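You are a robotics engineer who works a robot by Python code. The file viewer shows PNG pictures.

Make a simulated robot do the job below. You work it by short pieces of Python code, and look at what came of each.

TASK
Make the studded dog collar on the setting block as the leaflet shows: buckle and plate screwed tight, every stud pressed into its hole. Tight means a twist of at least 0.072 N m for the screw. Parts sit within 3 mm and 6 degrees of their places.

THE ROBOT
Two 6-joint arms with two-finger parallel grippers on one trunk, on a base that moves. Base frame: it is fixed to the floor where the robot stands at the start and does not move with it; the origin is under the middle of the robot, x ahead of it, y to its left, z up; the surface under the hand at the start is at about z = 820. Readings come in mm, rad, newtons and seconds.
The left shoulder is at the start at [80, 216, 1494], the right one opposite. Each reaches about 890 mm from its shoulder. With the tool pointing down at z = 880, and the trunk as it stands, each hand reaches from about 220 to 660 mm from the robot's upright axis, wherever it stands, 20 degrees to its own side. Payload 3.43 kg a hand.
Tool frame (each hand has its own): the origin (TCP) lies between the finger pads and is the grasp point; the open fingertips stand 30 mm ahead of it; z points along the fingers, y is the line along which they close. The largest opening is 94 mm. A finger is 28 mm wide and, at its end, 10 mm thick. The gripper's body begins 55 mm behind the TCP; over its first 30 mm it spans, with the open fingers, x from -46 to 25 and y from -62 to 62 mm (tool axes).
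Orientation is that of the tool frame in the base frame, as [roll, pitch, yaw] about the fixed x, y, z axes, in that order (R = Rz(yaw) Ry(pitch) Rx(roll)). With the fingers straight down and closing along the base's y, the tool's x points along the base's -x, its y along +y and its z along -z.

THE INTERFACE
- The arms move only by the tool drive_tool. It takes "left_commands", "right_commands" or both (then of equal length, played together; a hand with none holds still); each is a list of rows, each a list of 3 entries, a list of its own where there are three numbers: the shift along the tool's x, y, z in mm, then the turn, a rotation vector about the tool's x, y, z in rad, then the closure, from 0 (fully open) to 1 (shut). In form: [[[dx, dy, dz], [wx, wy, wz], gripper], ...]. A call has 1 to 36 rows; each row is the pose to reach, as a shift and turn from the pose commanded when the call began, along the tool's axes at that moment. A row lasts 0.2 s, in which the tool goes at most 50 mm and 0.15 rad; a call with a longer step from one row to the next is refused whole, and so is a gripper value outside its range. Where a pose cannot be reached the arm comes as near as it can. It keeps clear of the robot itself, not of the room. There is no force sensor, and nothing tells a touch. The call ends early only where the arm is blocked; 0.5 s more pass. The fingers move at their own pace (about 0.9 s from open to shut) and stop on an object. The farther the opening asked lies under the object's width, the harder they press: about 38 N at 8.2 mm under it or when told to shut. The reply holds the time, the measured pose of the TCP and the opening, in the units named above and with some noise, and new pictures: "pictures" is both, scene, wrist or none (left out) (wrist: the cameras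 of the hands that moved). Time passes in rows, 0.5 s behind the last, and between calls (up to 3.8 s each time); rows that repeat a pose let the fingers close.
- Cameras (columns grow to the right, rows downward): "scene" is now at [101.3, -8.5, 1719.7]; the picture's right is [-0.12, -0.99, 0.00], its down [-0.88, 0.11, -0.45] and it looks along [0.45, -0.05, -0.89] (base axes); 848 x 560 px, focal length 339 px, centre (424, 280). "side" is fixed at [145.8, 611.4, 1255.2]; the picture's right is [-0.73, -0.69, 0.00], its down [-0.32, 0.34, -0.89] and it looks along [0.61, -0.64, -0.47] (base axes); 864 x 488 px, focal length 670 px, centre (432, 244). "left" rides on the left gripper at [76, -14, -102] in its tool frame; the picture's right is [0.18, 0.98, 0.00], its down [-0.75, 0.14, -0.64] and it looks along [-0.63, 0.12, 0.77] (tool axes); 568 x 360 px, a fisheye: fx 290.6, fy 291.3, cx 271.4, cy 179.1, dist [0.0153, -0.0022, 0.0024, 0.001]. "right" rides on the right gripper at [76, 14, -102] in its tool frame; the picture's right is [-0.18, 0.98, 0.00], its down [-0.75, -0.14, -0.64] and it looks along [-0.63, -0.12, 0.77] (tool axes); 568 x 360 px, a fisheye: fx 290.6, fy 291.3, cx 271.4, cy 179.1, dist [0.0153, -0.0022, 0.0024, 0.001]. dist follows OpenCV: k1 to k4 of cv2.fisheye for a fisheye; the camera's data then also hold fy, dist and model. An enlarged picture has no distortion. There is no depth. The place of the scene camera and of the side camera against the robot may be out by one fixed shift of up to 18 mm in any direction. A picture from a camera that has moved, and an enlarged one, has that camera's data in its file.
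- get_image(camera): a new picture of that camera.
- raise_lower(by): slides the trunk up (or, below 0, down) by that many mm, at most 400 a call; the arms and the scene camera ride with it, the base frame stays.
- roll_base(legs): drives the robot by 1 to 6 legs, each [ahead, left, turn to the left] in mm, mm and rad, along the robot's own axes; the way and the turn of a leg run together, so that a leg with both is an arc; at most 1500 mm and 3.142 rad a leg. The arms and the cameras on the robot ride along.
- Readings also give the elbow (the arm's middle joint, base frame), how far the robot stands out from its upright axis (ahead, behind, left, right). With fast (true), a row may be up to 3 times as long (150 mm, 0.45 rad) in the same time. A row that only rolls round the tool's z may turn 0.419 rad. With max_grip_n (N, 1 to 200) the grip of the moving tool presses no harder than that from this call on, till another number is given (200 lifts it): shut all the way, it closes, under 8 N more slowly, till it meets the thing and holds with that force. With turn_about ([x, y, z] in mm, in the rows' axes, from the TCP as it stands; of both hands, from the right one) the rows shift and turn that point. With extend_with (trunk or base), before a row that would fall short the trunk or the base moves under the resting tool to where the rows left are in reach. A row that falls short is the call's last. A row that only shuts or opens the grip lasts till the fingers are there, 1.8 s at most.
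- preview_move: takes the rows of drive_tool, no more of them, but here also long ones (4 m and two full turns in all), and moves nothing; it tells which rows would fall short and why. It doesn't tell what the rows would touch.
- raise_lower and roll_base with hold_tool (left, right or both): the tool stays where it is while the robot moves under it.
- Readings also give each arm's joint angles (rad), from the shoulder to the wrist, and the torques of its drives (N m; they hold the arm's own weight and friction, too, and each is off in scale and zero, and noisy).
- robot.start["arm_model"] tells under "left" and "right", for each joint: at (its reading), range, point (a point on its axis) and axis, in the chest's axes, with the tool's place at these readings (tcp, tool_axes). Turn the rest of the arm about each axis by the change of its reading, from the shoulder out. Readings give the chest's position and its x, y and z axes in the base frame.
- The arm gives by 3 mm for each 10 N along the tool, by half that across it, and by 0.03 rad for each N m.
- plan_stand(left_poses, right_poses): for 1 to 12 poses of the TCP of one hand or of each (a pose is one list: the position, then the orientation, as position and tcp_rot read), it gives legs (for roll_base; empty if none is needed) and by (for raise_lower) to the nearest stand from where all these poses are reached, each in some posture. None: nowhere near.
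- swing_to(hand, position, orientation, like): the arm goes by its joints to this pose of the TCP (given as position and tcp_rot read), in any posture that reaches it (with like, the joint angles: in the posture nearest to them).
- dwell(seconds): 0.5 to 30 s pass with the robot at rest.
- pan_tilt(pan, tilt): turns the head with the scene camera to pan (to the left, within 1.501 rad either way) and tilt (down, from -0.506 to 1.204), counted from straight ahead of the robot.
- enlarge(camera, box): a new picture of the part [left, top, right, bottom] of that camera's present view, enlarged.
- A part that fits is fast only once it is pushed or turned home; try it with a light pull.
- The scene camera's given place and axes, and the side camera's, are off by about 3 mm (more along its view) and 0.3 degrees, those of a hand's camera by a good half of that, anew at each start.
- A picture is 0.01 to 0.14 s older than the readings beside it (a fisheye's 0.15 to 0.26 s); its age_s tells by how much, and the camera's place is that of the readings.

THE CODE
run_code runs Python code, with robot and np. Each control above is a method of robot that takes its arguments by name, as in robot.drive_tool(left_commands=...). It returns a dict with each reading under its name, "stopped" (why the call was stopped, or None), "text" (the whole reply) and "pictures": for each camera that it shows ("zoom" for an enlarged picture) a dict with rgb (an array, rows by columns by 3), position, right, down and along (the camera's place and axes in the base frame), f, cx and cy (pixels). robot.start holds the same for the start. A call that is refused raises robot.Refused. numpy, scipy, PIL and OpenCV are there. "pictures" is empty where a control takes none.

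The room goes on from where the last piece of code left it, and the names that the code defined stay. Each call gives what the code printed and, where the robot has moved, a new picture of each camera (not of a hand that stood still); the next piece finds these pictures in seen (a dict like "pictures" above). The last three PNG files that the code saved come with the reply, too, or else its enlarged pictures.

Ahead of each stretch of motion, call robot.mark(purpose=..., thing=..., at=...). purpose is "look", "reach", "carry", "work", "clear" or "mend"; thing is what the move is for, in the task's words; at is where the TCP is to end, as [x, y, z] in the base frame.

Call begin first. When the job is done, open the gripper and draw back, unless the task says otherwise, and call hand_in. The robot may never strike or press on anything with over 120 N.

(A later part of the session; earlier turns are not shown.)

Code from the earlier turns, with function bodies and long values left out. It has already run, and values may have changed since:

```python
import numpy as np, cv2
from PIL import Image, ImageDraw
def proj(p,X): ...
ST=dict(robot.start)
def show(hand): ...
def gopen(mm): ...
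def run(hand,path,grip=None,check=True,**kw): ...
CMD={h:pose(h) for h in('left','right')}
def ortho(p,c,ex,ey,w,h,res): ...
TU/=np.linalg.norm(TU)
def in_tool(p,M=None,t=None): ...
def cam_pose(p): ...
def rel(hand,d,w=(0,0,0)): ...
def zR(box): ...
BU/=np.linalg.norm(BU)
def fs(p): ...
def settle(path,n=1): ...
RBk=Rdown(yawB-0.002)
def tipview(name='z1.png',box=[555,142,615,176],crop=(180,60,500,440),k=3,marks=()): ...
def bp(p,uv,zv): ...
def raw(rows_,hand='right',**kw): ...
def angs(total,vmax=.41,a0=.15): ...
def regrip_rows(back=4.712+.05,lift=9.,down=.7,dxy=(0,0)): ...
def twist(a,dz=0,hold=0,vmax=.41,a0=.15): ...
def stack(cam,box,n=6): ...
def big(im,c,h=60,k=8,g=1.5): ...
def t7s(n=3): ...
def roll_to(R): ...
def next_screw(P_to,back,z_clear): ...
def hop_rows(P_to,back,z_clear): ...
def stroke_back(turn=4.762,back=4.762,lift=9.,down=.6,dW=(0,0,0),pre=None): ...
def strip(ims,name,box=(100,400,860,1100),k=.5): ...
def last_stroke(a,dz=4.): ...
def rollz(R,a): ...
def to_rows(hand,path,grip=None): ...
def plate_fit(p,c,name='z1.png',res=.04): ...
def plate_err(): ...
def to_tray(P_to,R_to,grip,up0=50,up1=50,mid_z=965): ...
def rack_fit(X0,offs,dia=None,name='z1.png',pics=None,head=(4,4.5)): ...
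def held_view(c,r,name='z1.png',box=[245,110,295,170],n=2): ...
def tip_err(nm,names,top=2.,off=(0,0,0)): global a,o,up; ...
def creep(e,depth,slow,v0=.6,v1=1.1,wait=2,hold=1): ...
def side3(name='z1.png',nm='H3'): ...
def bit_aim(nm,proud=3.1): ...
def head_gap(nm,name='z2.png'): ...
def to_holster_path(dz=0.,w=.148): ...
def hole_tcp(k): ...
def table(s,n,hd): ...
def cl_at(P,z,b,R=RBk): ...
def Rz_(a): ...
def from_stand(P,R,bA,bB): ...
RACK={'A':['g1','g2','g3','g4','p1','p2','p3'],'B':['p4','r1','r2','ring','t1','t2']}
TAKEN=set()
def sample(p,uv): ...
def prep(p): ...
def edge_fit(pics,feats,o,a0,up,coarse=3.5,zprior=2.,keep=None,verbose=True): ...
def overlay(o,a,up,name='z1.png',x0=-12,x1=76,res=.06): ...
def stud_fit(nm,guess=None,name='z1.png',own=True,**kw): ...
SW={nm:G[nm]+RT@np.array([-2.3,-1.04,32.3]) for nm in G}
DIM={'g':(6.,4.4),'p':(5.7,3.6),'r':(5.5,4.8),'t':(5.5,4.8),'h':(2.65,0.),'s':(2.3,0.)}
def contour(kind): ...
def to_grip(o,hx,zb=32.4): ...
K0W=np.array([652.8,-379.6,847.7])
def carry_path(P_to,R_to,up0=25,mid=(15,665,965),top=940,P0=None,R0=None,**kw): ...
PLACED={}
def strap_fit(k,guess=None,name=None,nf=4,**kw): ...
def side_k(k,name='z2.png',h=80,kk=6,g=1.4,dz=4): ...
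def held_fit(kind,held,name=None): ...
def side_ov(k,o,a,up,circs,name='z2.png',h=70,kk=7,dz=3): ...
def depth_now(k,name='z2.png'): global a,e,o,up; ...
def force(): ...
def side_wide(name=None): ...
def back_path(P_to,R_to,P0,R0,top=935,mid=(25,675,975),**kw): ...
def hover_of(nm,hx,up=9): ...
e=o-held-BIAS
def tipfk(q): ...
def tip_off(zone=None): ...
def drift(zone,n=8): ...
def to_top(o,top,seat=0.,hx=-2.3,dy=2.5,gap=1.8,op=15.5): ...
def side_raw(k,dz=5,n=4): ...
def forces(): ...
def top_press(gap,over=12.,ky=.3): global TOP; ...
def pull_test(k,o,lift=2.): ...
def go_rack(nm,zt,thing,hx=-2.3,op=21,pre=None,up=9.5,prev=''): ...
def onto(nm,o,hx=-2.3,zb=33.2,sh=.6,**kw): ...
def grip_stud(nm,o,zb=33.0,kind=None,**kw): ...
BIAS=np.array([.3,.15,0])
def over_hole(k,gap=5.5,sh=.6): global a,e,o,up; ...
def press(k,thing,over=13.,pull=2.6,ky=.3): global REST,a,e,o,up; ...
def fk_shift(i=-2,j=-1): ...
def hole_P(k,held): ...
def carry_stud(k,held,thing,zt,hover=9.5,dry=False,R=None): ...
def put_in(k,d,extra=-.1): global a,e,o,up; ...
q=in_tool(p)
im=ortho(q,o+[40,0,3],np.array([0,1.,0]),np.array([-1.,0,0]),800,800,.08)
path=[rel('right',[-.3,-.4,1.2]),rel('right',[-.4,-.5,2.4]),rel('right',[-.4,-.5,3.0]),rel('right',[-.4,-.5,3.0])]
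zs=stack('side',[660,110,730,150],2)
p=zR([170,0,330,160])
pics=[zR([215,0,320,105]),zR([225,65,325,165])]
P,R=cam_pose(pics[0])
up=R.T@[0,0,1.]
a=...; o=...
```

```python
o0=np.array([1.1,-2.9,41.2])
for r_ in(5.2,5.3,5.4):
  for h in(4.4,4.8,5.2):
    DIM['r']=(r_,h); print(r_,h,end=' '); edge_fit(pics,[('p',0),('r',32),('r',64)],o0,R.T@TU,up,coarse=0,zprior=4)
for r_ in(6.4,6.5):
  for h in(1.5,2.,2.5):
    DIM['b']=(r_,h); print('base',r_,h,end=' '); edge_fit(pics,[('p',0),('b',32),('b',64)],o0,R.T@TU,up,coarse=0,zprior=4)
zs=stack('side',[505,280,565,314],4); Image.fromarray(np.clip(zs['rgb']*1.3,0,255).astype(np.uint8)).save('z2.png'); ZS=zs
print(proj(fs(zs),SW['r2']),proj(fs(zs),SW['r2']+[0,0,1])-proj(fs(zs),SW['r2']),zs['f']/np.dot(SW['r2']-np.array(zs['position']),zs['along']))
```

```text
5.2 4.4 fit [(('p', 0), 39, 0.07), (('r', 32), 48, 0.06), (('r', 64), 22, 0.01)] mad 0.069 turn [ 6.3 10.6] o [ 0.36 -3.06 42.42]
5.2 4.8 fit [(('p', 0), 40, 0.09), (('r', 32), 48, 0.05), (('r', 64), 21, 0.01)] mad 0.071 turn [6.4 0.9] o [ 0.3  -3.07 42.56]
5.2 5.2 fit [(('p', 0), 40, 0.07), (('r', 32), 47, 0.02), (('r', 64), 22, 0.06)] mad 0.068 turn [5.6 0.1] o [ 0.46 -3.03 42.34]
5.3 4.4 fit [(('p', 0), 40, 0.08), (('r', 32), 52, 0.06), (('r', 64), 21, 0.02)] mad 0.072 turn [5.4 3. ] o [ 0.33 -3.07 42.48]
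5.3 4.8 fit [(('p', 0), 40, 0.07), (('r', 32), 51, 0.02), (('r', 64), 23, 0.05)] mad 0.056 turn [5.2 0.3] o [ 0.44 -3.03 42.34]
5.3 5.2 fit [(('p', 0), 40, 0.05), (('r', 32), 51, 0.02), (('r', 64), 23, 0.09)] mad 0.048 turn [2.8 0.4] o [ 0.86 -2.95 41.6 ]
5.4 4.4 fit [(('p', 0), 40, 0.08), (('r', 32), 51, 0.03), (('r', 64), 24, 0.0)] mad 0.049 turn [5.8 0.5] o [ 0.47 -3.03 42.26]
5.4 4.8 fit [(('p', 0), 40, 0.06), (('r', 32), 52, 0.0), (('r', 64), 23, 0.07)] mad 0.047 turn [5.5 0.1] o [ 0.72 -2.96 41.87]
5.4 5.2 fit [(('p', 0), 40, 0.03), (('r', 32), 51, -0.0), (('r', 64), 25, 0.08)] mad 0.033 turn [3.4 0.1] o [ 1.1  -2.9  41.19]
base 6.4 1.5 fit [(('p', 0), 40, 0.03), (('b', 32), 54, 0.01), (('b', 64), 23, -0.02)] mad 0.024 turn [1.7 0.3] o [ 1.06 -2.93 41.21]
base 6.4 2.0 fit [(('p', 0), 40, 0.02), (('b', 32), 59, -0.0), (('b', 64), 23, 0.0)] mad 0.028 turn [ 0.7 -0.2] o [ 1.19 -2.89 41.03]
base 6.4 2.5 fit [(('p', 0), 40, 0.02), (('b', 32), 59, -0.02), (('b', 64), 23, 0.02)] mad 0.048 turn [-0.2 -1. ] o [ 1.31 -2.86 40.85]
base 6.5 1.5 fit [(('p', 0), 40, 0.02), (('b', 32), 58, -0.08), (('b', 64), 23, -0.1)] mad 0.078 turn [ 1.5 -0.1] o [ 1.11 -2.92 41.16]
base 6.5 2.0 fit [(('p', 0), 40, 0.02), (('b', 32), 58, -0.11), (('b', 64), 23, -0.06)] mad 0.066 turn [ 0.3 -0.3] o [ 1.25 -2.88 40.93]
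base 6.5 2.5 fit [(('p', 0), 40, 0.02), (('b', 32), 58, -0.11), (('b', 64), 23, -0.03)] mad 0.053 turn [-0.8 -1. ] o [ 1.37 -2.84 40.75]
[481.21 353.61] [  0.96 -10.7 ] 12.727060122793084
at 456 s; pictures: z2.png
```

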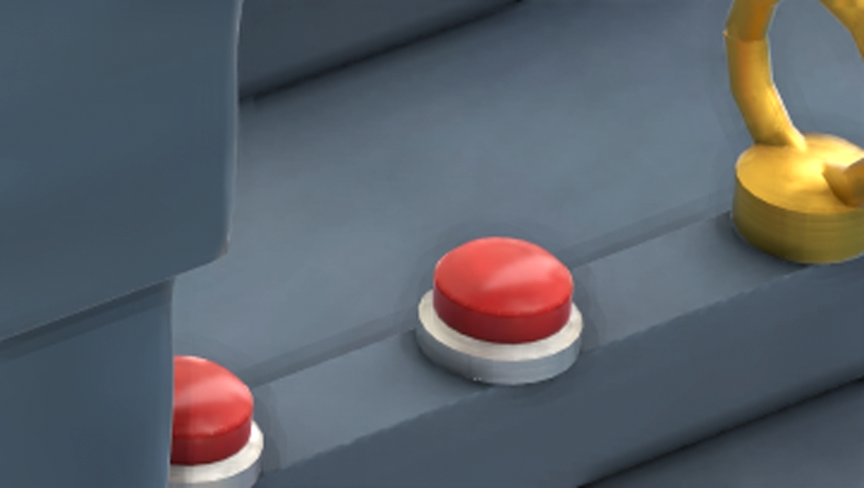

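```python
DIM['r']=DIM['t']=(5.4,5.0); DIM['b']=(6.4,1.85)
_contour=contour
def contour(kind):
    if kind=='b':
        t=np.radians(np.linspace(-140,80,32)); n=np.c_[np.cos(t),np.sin(t),0*t]; return n*DIM['b'][0]+[0,0,DIM['b'][1]],n
    return _contour(kind)
def stud_fit(nm,guess=None,name='z1.png',own=True,**kw):
    pics=[zR([215,0,320,105]),zR([225,65,325,165])]; P,R=cam_pose(pics[0]); up=R.T@[0,0,1.]
    row=RACK['A' if nm in RACK['A'] else 'B']; i=row.index(nm); feats=[]
    for j in range(i if own else i+1,min(i+3,len(row))):
        n=row[j]
        if n in TAKEN: feats.append(('h',32*(j-i)))
        elif n!='ring': feats.append(('b' if n[0] in 'rt' else n[0],32*(j-i)))
    o=R.T@(SW[nm]-P) if guess is None else guess
    o,a=edge_fit(pics,feats,o,R.T@TU,up,**kw); print('world',P+R@o)
    if name: overlay(o,a,up,name)
    return o,a,up
o,a,up=stud_fit('p4',guess=o0,name=None,coarse=1)
o=onto('p4',o,hx=1.5,zb=33.3,sh=.3)
assert abs(o[1]+1.04)<2.5 and 31.3<o[2]<35.5
held=grip_stud('p4',o,zb=33.1); print('by joints',o-fk_shift())
```

```text
fit [(('p', 0), 40, 0.03), (('b', 32), 37, -0.02), (('b', 64), 10, -0.01)] mad 0.027 turn [ 0.8 -0.1] o [ 1.21 -2.89 41.  ]
world [502.29 122.78 839.67]
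expected drift [ 0.29 -1.3   0.44]
move [-0.38 -1.46  7.56]
right P [503.3 124.7 870.9] err [ 2.69 -3.47 -3.34] mrad [-1.12 -0.32  1.23] open 21.4 q [0.171, 0.824, 0.0, 0.433, 0.0, -1.257, -0.443] chest z 1429.6 t 457.2
[0.38, 19.83, 1.52, 7.33, -0.08, -0.13, -0.05]
fit [(('p', 0), 38, 0.02), (('b', 32), 42, -0.02), (('b', 64), 13, -0.02)] mad 0.027 turn [ 0.8 -0.2] o [ 0.26 -0.74 33.91]
world [502.53 125.89 838.29]
right P [503.4 125.2 870. ] err [ 3.   -3.02 -3.51] mrad [-1.12 -0.32  1.23] open 9.7 q [0.171, 0.831, 0.0, 0.412, 0.0, -1.246, -0.443] chest z 1429.6 t 458.5
fit [(('b', 32), 42, -0.01), (('b', 64), 13, -0.0)] mad 0.028 turn [1.8 0. ] o [ 0.52 -0.69 32.97]
world [502.74 124.59 837.42]
held [ 0.28 -1.04 32.97] n 10 mad 0.05000000000000032
by joints [-0.71 -1.2  31.9 ]
at 459 s; pictures: scene, right, side, z1.png
```

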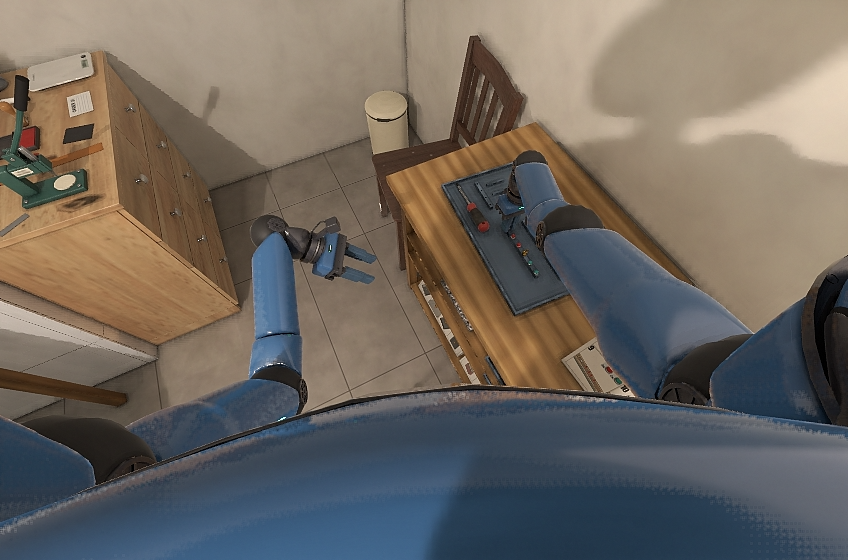

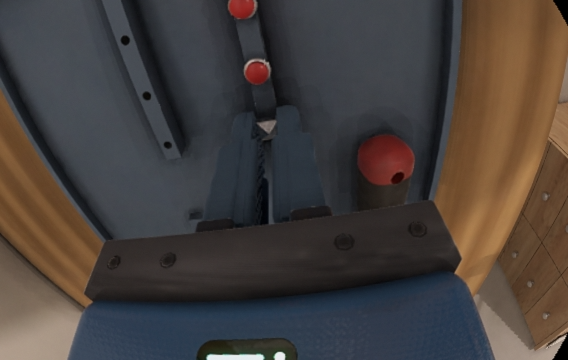

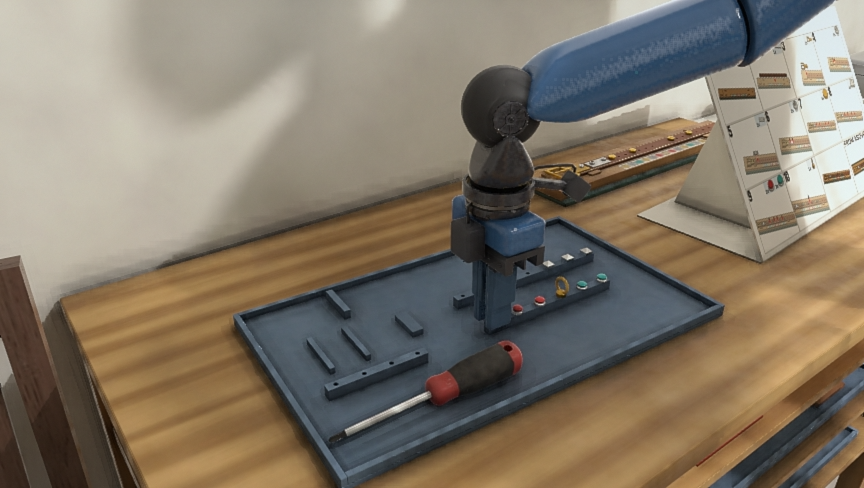

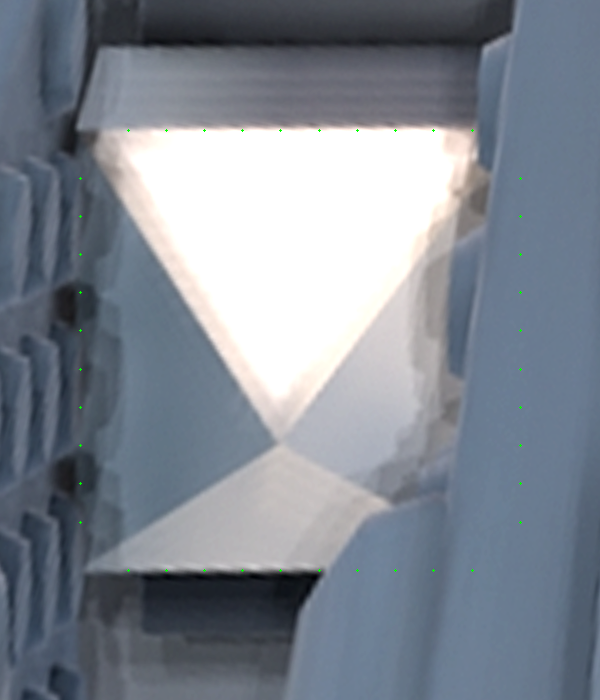

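```python
def hole_P(k,held): return K0W+18*k*BU-RBk@held+RBk@np.array([-1.6,.5,-.3])
def hover_look(k,kind):
    global o,a,up,held,e,E0
    print('off',tip_off('B'))
    o,a,up=strap_fit(k,name=None); held=held_fit(kind,held,'z1.png'); e=o-held-BIAS; E0=(CMD['right'][0]+CMD['right'][1]@e); print('hole-head',e)
    side_k(k,'z3.png',h=90,kk=4,dz=7)
carry_stud(11,held,'pyramid stud',1484,hover=9.5); hover_look(11,'p')
```

```text
23 rows, clearance 17 ik 0.0 elbow 0.5
trunk 1484.0 t 459.8
right P [ 618.  -576.2  890.7] err [ 0.75 -3.73  0.23] mrad [-1.45 -2.37 -7.76] open 9.7 q [1.529, 0.682, 0.0, 0.59, 0.0, -1.269, -1.871] chest z 1482.5 t 464.8
off [ 7.05 -0.71 -1.93]
fit [(('g', 18), 69, -0.0), (('a', 44), 40, -0.05), (('a', 64), 40, -0.02)] mad 0.025 turn [-2.4 -0.2] o [-1.78 -0.87 42.73]
K0 world [ 653.63 -380.67  848.82]
held [ 0.27 -1.04 32.97] n 10 mad 0.04000000000000031
hole-head [-2.35  0.02  9.75]
at 465 s; pictures: scene, right, left, side, z1.png, z3.png
```

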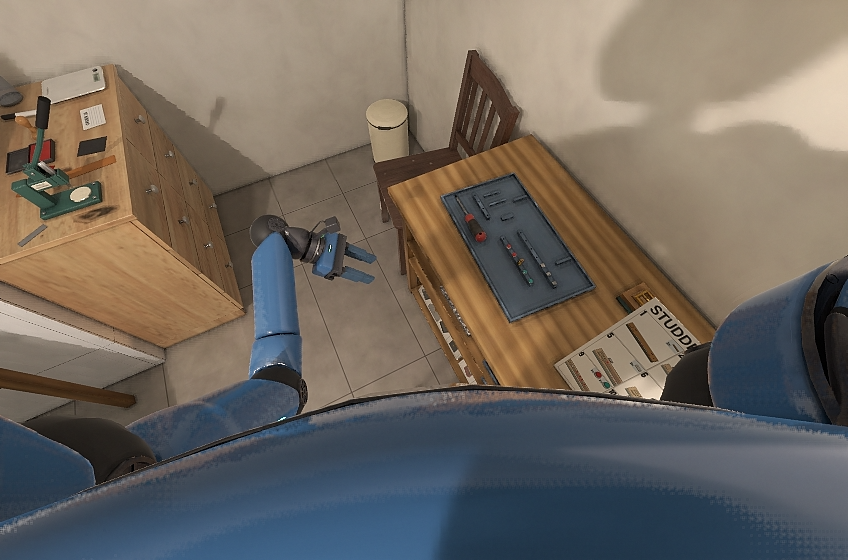

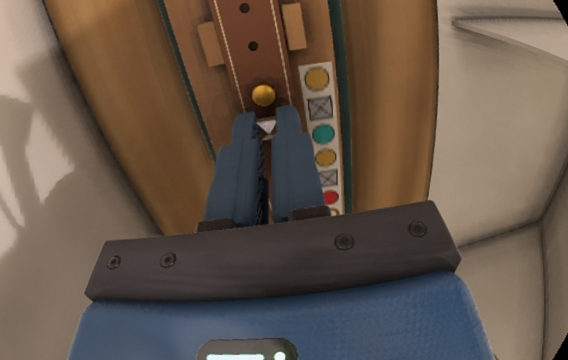

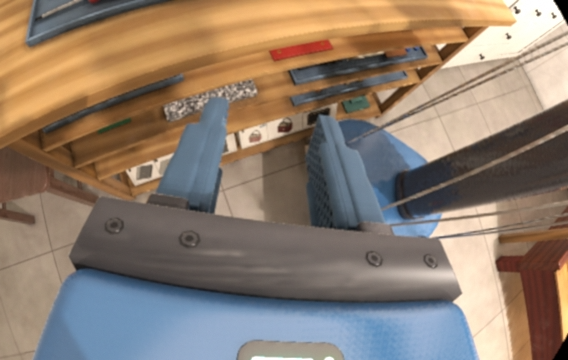

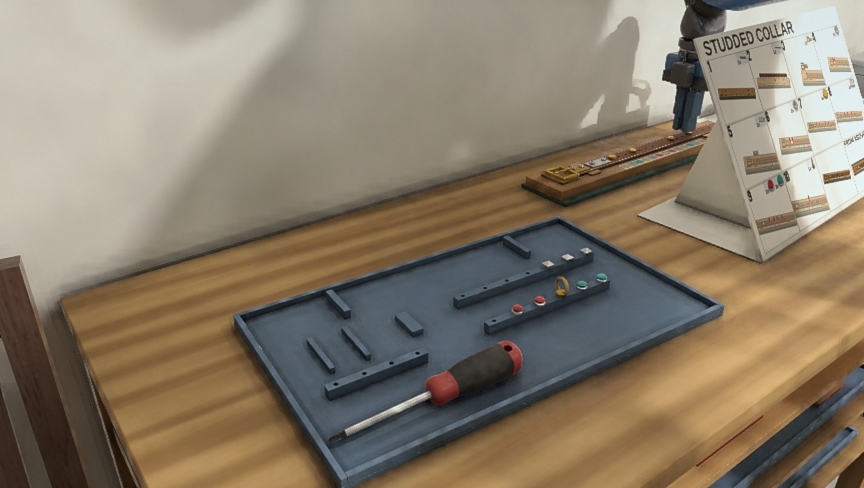

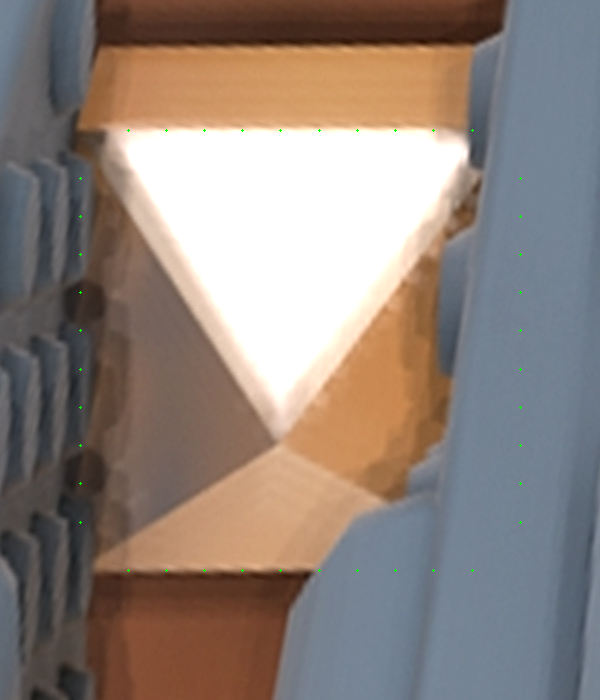

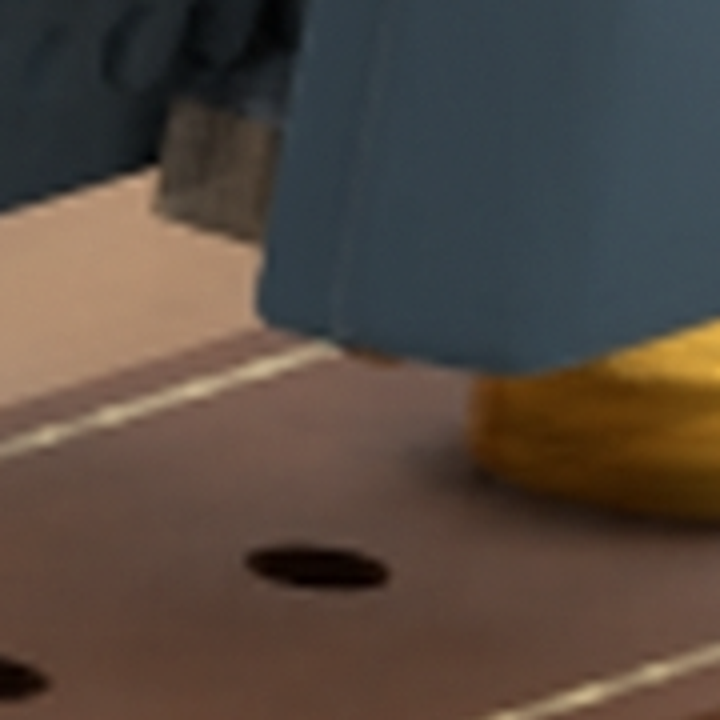

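```python
SIGHT=[(0,(650.91,-385.33,881.16),(-7.54,-.87,34.69)),(3,(641.65,-435.83,890.97),(-5.26,-2.32,42.67)),(3,(643.38,-433.97,886.96),(-2.32,1.34,39.16)),(3,(638.79,-431.6,888.65),(-1.47,-3.3,40.64)),(3,(640.87,-432.82,881.61),(-2.54,-1.22,33.59)),
(9,(623.03,-541.97,889.63),(-6.75,.67,41.06)),(9,(621.97,-538.44,885.98),(-2.01,-1.3,38.27)),(12,(612.26,-591.31,890.8),(-1.28,-1.99,42.56)),(12,(612.85,-592.72,887.7),(-3.14,.27,40.12)),(12,(612.82,-592.36,880.97),(-1.98,-.73,32.46)),(11,tuple(CMD['right'][0]),tuple(o))]
def sight_tab(): return np.array([np.r_[k,RBk.T@(np.array(C)+RBk@np.array(o_)-K0W-18*k*BU)] for k,C,o_ in SIGHT])
print(sight_tab())
```

```text
[[ 0.   -1.57 -0.02  1.23]
 [ 3.   -1.95 -1.1  -0.6 ]
 [ 3.   -1.14  1.18 -0.1 ]
 [ 3.   -1.82  1.47 -0.31]
 [ 3.   -2.05  1.29 -0.32]
 [ 9.   -3.68  1.8  -0.87]
 [ 9.   -2.22  1.49 -0.01]
 [12.   -1.74  1.19 -0.54]
 [12.   -2.32  2.62  0.12]
 [12.   -1.51  1.72 -0.81]
 [11.   -3.67  0.67 -0.05]]
at 465 s; pictures: none, as the robot has not moved
```

```python
def pooled(k,w_now=.3):
    T=sight_tab(); w=np.exp(-abs(T[:-1,0]-k)/5.)*np.linspace(.6,1.4,len(T)-1); m=(T[:-1,1:]*w[:,None]).sum(0)/w.sum()
    return (1-w_now)*(m-T[-1,1:])
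def go_in(k,left=.6,corr=None):
    global o,a,up,e
    d=e+(pooled(k) if corr is None else corr); print('aim',d)
    zs=[(d[2]-5.6)*.55,d[2]-5.8,d[2]-5.2,d[2]-4.5,d[2]-3.7,d[2]-2.6,d[2]-1.4,d[2]-left]; fr=[.8,1,1,1,1,1,1,1]
    path=[rel('right',[d[0]*f,d[1]*f,z]) for f,z in zip(fr,zs)]
    run('right',settle(path,1)); show('right'); print('off',tip_off(),forces())
    o,a,up=strap_fit(k,guess=held+[0,0,2],coarse=2,zprior=4,verbose=False); e=o-held-BIAS; print('hole-head',e)
    side_k(k,'z3.png',h=90,kk=4,dz=4)
go_in(11)
```

```text
aim [-1.27  0.7   9.52]
right P [ 617.3 -574.3  880.1] err [ 0.52 -3.21 -1.46] mrad [ 0.52 -2.73 -7.77] open 9.7 q [1.527, 0.709, 0.0, 0.504, 0.0, -1.21, -1.869] chest z 1482.5 t 466.7
off [ 6.9  -0.58 -0.86] Fz -1 Fy -0 Fx -0
K0 world [ 652.35 -379.56  848.43]
hole-head [-0.5  -0.7   0.09]
at 467 s; pictures: scene, right, side, z3.png
```

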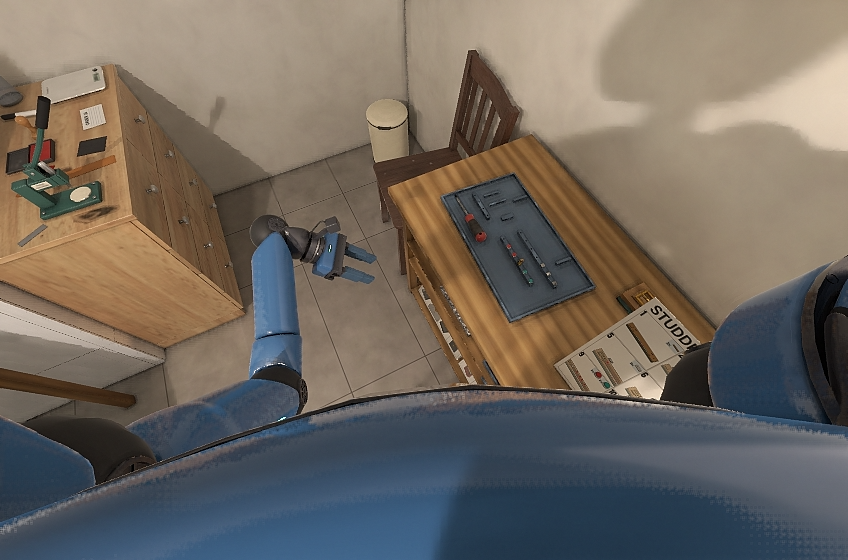

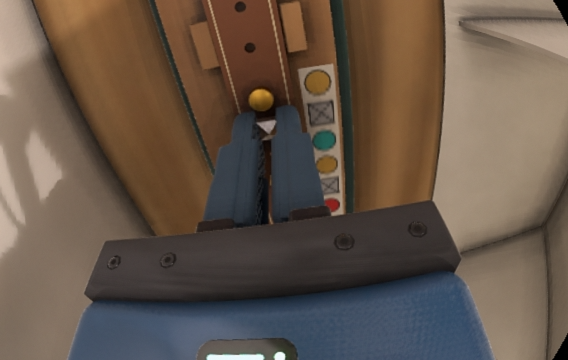

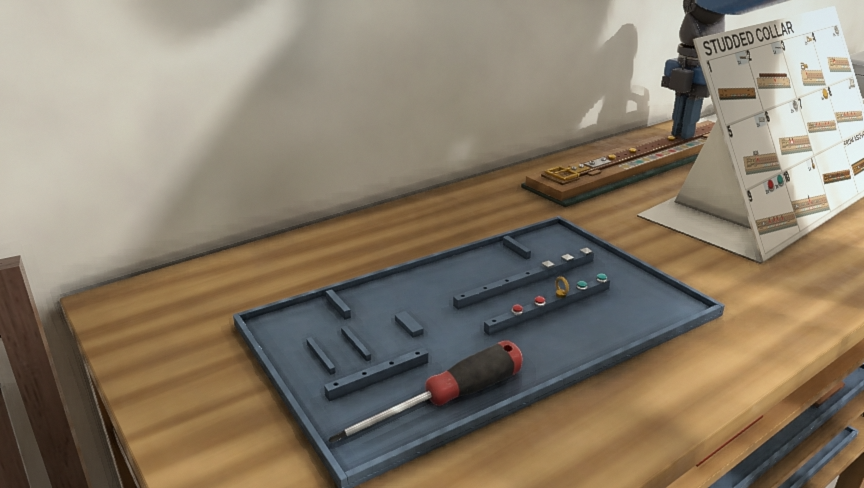

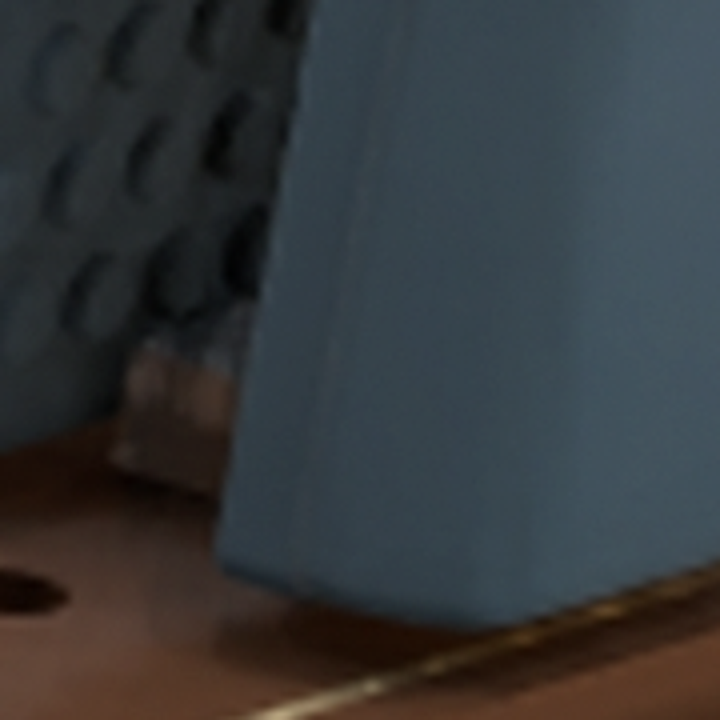

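```python
def press(k,thing,over=13.,pull=2.0,ky=.31,cen=.7):
    global o,a,up,e,REST,LIFT
    P,R=CMD['right']; REST=(P+R@[cen*e[0],cen*e[1],max(e[2],0)],R)
    robot.mark(purpose="work",thing=thing,at=list(map(float,REST[0])))
    path=[(REST[0]+R@[0,ky*z,z],R) for z in(over*.2,over*.55,over*.88,over)]
    run('right',path); show('right'); print('press',forces())
    o,a,up=strap_fit(k,guess=held+[0,0,0],coarse=1.5,zprior=4,verbose=False); print('pressed: strap in hand',o)
    z1,c1=side_raw(k,n=2); s1=np.array(big(z1['rgb'],c1,170,2))
    path=[(REST[0]+R@[0,ky*max(z,0),z],R) for z in(over*.6,over*.2,-pull*.6,-pull)]
    run('right',settle(path,2)); show('right'); print('pull',forces(),'off',tip_off())
    o,a,up=strap_fit(k,guess=held+[0,0,0.5],coarse=1.5,zprior=4,verbose=False); print('pulled: strap in hand',o)
    z2,c2=side_raw(k,n=2); Image.fromarray(np.hstack([s1,big(z2['rgb'],c2,170,2)])).save('z3.png')
press(11,'pyramid stud')
```

```text
right P [ 617.  -573.6  880.3] err [ 3.64 -3.47 11.83] mrad [-1.35 -7.47 -4.76] open 9.7 q [1.527, 0.798, 0.0, 0.304, 0.002, -1.1, -1.871] chest z 1483.8 t 467.9
press Fz 22 Fy 5 Fx -3
K0 world [ 652.86 -379.37  848.36]
pressed: strap in hand [ 0.36 -1.08 31.28]
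right P [ 617.1 -575.5  882.2] err [-0.23 -4.67 -1.27] mrad [-4.04  0.14 -8.76] open 9.7 q [1.525, 0.719, 0.0, 0.485, -0.002, -1.204, -1.866] chest z 1483.8 t 469.2
pull Fz -2 Fy 2 Fx 1 off [ 6.76 -0.72  0.95]
K0 world [ 653.09 -379.5   851.48]
pulled: strap in hand [ 0.28 -1.05 30.99]
at 469 s; pictures: scene, side, z3.png
```

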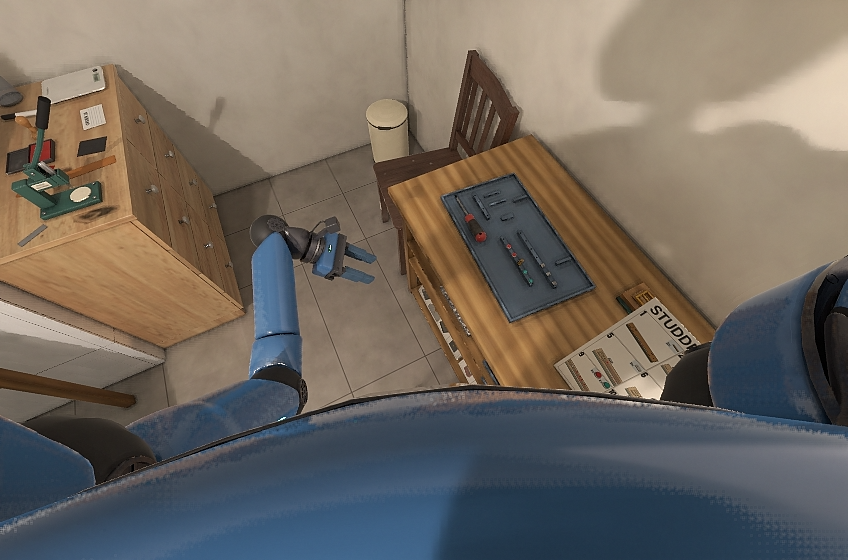

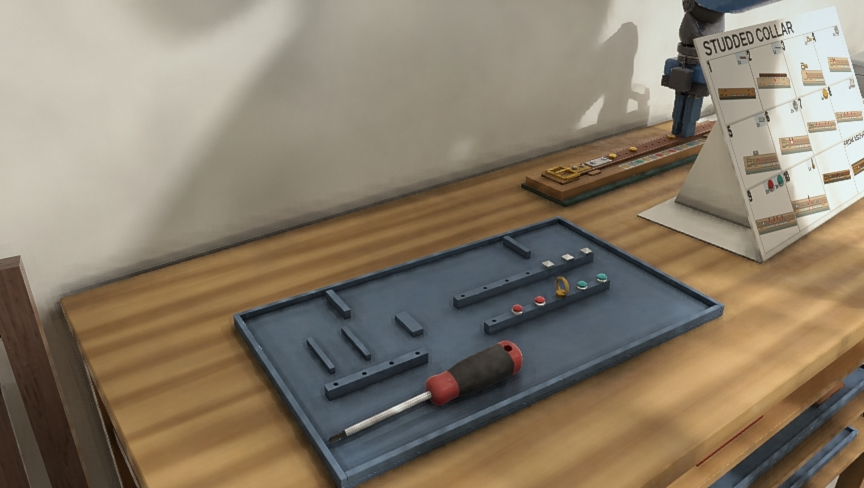

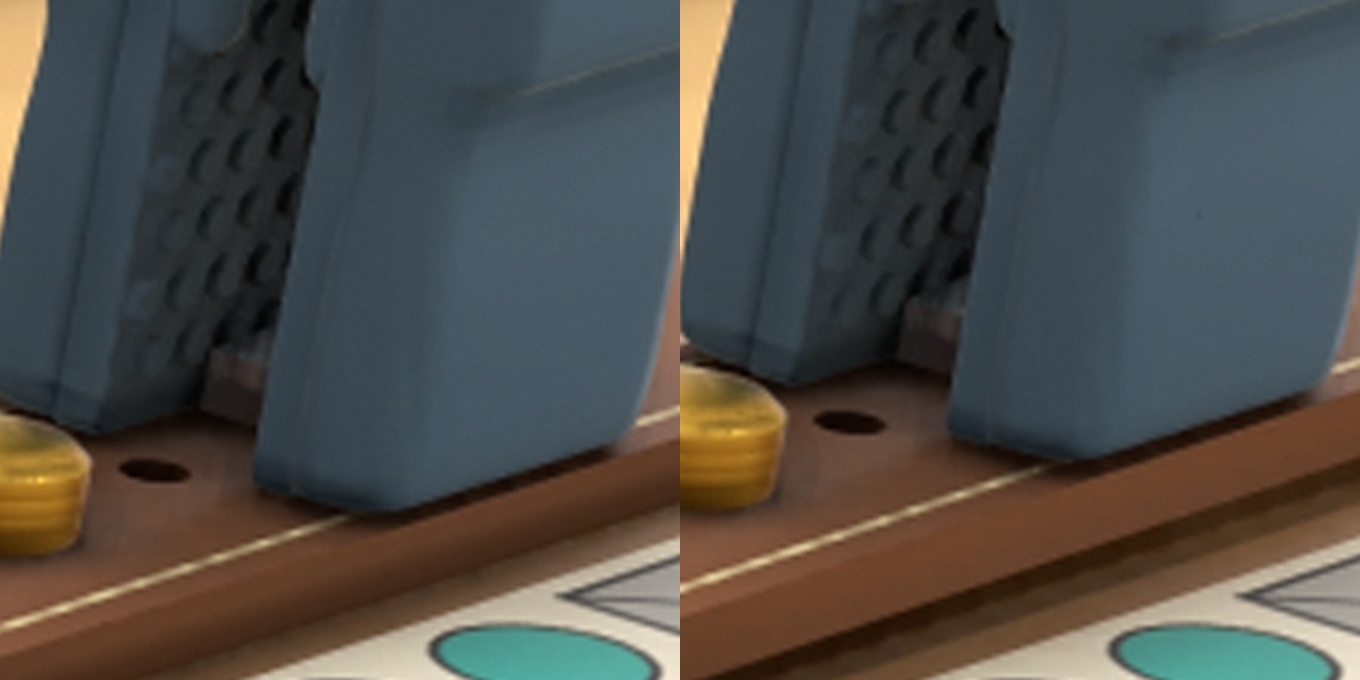

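```python
PLACED['K11']='p'
pics=[zR([215,0,320,105]),zR([225,65,325,165])]; P,R=cam_pose(pics[0]); up=R.T@[0,0,1.]
for h in(3.6,3.8,4.0,4.2):
    DIM['G']=(6.,h); print(h,end=' '); edge_fit(pics,[('G',18),('a',44),('a',64)],o,R.T@BU,up,coarse=0,zprior=4)
def set_down(d,thing,k):
    robot.mark(purpose="clear",thing=thing,at=list(map(float,CMD['right'][0]-[0,0,d[2]])))
    d=np.array(d,float); path=[rel('right',d*[.8,.8,.5]),rel('right',d),rel('right',d)]
    run('right',path,[1,1,gopen(18)]); show('right'); print(forces())
set_down([-.3,-.5,3.0],'pyramid stud',11)
o,a,up=strap_fit(11,guess=o+[0,0,1],coarse=2,zprior=4)
zs=stack('side',[660,110,730,150],2); Image.fromarray(np.clip(zs['rgb']*1.8,0,255).astype(np.uint8)).save('z2.png')
p=zR([170,0,330,160]); Image.fromarray(p['rgb']).save('z1.png')
```

```text
3.6 fit [(('G', 18), 61, -0.03), (('a', 44), 40, -0.08), (('a', 64), 40, -0.03)] mad 0.05 turn [-5.4 -0.2] o [ 0.36 -1.06 30.23]
3.8 fit [(('G', 18), 61, -0.03), (('a', 44), 40, -0.05), (('a', 64), 40, -0.03)] mad 0.049 turn [-4.9 -0.1] o [ 0.33 -1.06 30.49]
4.0 fit [(('G', 18), 61, -0.02), (('a', 44), 40, -0.05), (('a', 64), 40, -0.02)] mad 0.046 turn [-4.3 -0.1] o [ 0.31 -1.05 30.73]
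4.2 fit [(('G', 18), 61, -0.02), (('a', 44), 39, -0.05), (('a', 64), 40, -0.02)] mad 0.026 turn [-3.8 -0.1] o [ 0.28 -1.05 30.99]
right P [ 621.1 -573.2  880.1] err [ 3.23 -2.57 -0.37] mrad [-3.77 -3.98 -6.76] open 17.5 q [1.524, 0.733, 0.0, 0.452, -0.002, -1.182, -1.864] chest z 1482.7 t 470.3
Fz -1 Fy -0 Fx 0
fit [(('g', 18), 63, -0.02), (('a', 44), 40, -0.05), (('a', 64), 32, -0.0)] mad 0.026 turn [-2.5 -0.2] o [ 0.45  0.46 32.69]
K0 world [ 653.25 -379.76  848.1 ]
at 470 s; pictures: scene, right, side, z2.png, z1.png
```

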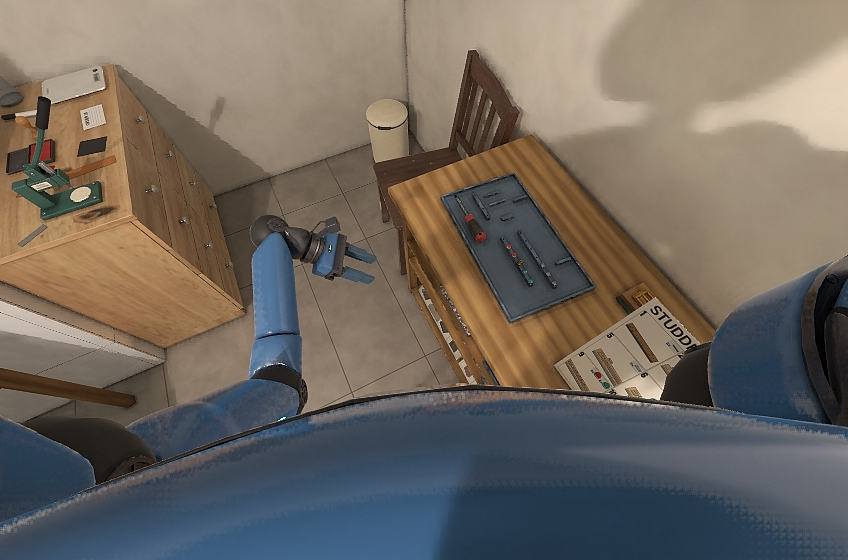

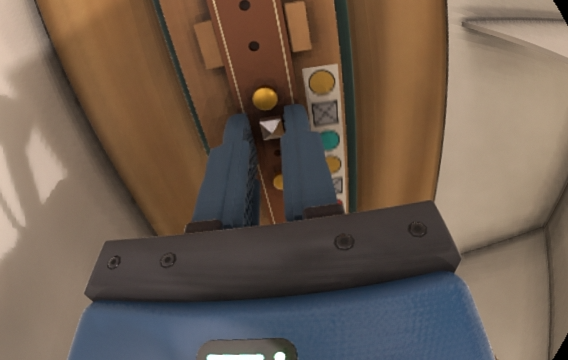

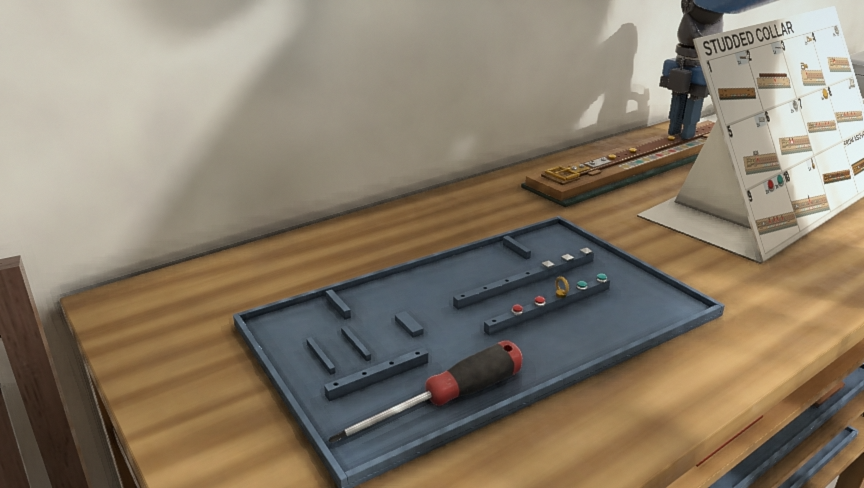

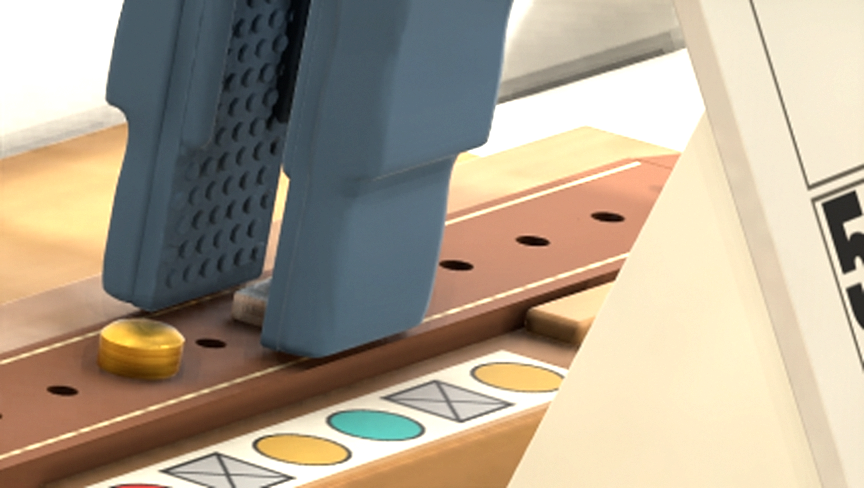

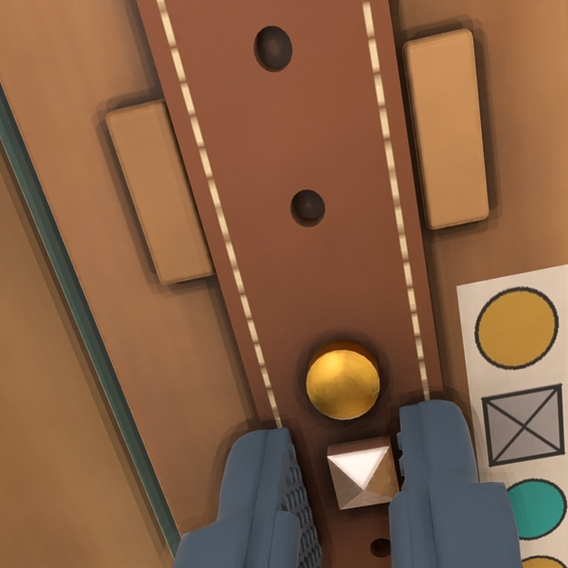

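```python
DIM['G']=(6.,4.7); DIM['P']=(5.5,3.85); DIM['B']=(6.4,2.1); BIAS=np.array([.05,.03,0])
_contour2=contour
def contour(kind):
    if kind in'PB':
        c,n=_contour2(kind.lower()); c=c.copy(); c[:,2]=DIM[kind][1]; return c,n
    return _contour2(kind)
for n_ in PLACED:
    if PLACED[n_] in 'gp': PLACED[n_]=PLACED[n_].upper()
print(PLACED)
o,a,up=strap_fit(11,guess=o,coarse=1,zprior=4); SIGHT.append((11,tuple(CMD['right'][0]),tuple(o)))
def hover_look(k,kind):
    global o,a,up,held,e
    print('off',tip_off('B'))
    o,a,up=strap_fit(k,name=None); held=held_fit(kind,held,'z1.png'); e=o-held-BIAS; print('hole-head',e)
    SIGHT.append((k,tuple(CMD['right'][0]),tuple(o))); print(sight_tab()[-2:],'pooled',pooled(k))
    side_k(k,'z3.png',h=90,kk=4,dz=7)
TOFF=np.array([-2.3,4.0,-1.])
go_rack('p1',1484,'pyramid stud',hx=1.5,up=10.5)
o,a,up=stud_fit('p1',name=None); Image.fromarray(zR([215,30,335,150])['rgb']).save('z1.png')
```

```text
{'K0': 'G', 'K3': 'G', 'K9': 'G', 'h_d': 'a', 'h_c': 'a', 'h_b': 'a', 'h_a': 'a', 'K12': 'G', 'K11': 'P'}
fit [(('G', 18), 63, -0.0), (('a', 44), 40, -0.02), (('a', 64), 34, -0.02)] mad 0.025 turn [-1.1 -0.1] o [ 0.35  0.46 33.4 ]
K0 world [ 653.27 -379.66  847.39]
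21 rows, clearance 17 ik 0.0 elbow 0.6
right P [525.6 -12.8 878.1] err [ 0.35 -2.1  -3.7 ] mrad [-0.9  -3.48 -0.77] open 20.8 q [0.386, 0.463, 0.0, 0.935, -0.003, -1.4, -0.654] chest z 1482.2 t 475.0
off [ 5.36 -3.87  1.2 ]
fit [(('p', 0), 40, 0.03), (('p', 32), 62, 0.02), (('p', 64), 25, 0.02)] mad 0.025 turn [2.7 0. ] o [ 0.42 -2.77 42.36]
world [528.99 -14.76 838.52]
at 475 s; pictures: scene, right, side, z1.png
```

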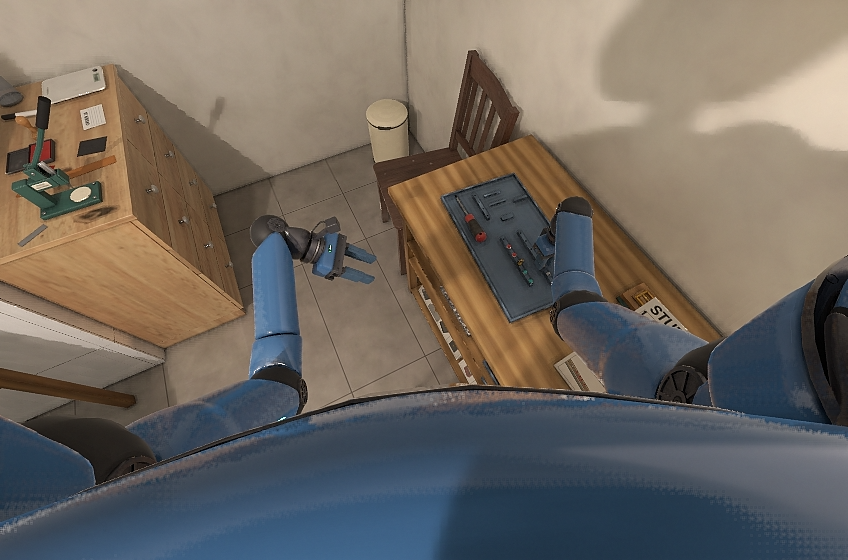

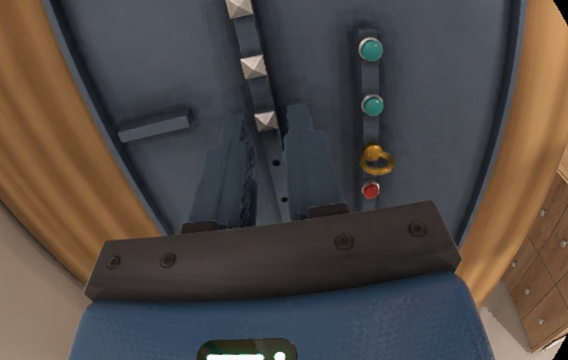

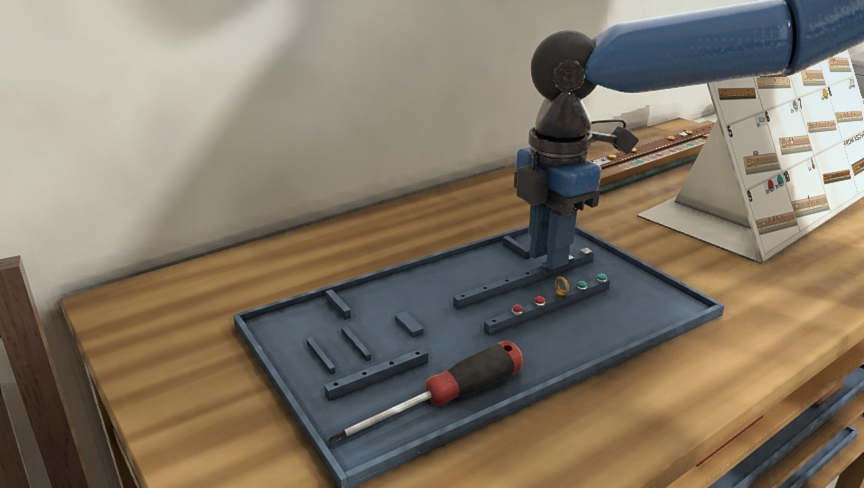

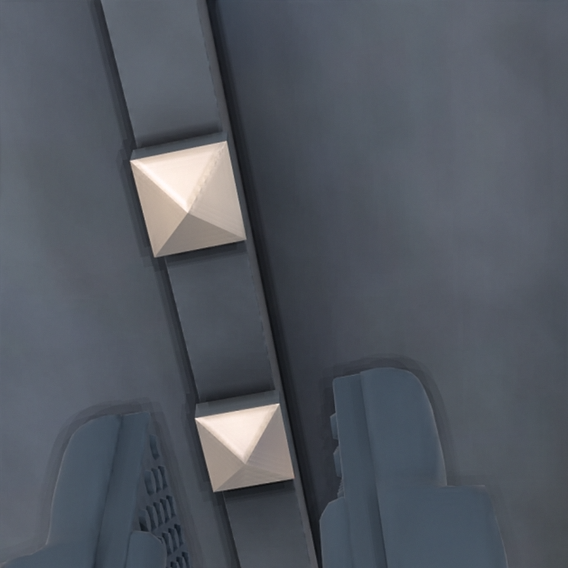

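```python
o=onto('p1',o,hx=1.5,zb=33.2,sh=.3)
assert abs(o[1]+1.04)<2.5 and 31.3<o[2]<35.5
held=grip_stud('p1',o,zb=33.0)
assert 31.9<held[2]<33.9 and 9<ST['right_opening']<11
carry_stud(8,held,'pyramid stud',1503,hover=9.5); hover_look(8,'p')
```

```text
expected drift [-0.96 -1.17  0.34]
move [-0.79 -1.38  9.06]
right P [528.8 -12.3 869.7] err [ 2.02 -2.01 -3.04] mrad [-2.84 -2.98 -0.77] open 20.8 q [0.387, 0.489, 0.0, 0.862, -0.003, -1.351, -0.656] chest z 1482.2 t 476.1
[0.3, 15.61, 1.69, 7.91, -0.07, -0.21, -0.04]
fit [(('p', 0), 40, 0.05), (('p', 32), 67, 0.02), (('p', 64), 25, 0.02)] mad 0.024 turn [4.7 0.1] o [ 0.95 -0.86 31.94]
world [529.18 -14.29 838.39]
right P [528.4 -12.4 870.3] err [ 1.74 -2.14 -3.4 ] mrad [-2.84 -2.98 -0.77] open 9.9 q [0.387, 0.489, 0.0, 0.864, -0.003, -1.354, -0.656] chest z 1482.2 t 477.0
fit [(('p', 32), 64, 0.02), (('p', 64), 24, 0.02)] mad 0.024 turn [1.4 0. ] o [ 1.65 -0.52 33.06]
world [529.14 -13.6  838.53]
held [ 1.77 -1.04 33.06] n 10 mad 0.07000000000000034
19 rows, clearance 22 ik 0.0 elbow 0.6
trunk 1503.0 t 478.0
right P [ 629.6 -519.3  890.8] err [ 2.72 -1.48  0.24] mrad [-5.38 -1.65 -7.76] open 9.9 q [1.426, 0.66, 0.0, 0.567, -0.003, -1.223, -1.766] chest z 1502.0 t 482.2
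off [ 6.02 -3.86 -2.23]
fit [(('G', 18), 80, -0.0), (('s', 36), 40, -0.05), (('P', 54), 40, 0.03)] mad 0.025 turn [0.3 0.2] o [ 1.14  1.58 43.06]
K0 world [ 652.95 -379.58  847.76]
held [ 1.77 -1.04 33.06] n 10 mad 0.07000000000000034
hole-head [-0.68  2.59 10.  ]
[[11.   -3.46  1.71  0.63]
 [ 8.   -2.24  3.12  0.2 ]] pooled [-0.22 -1.21 -0.27]
at 482 s; pictures: scene, right, left, side, z1.png, z3.png
```

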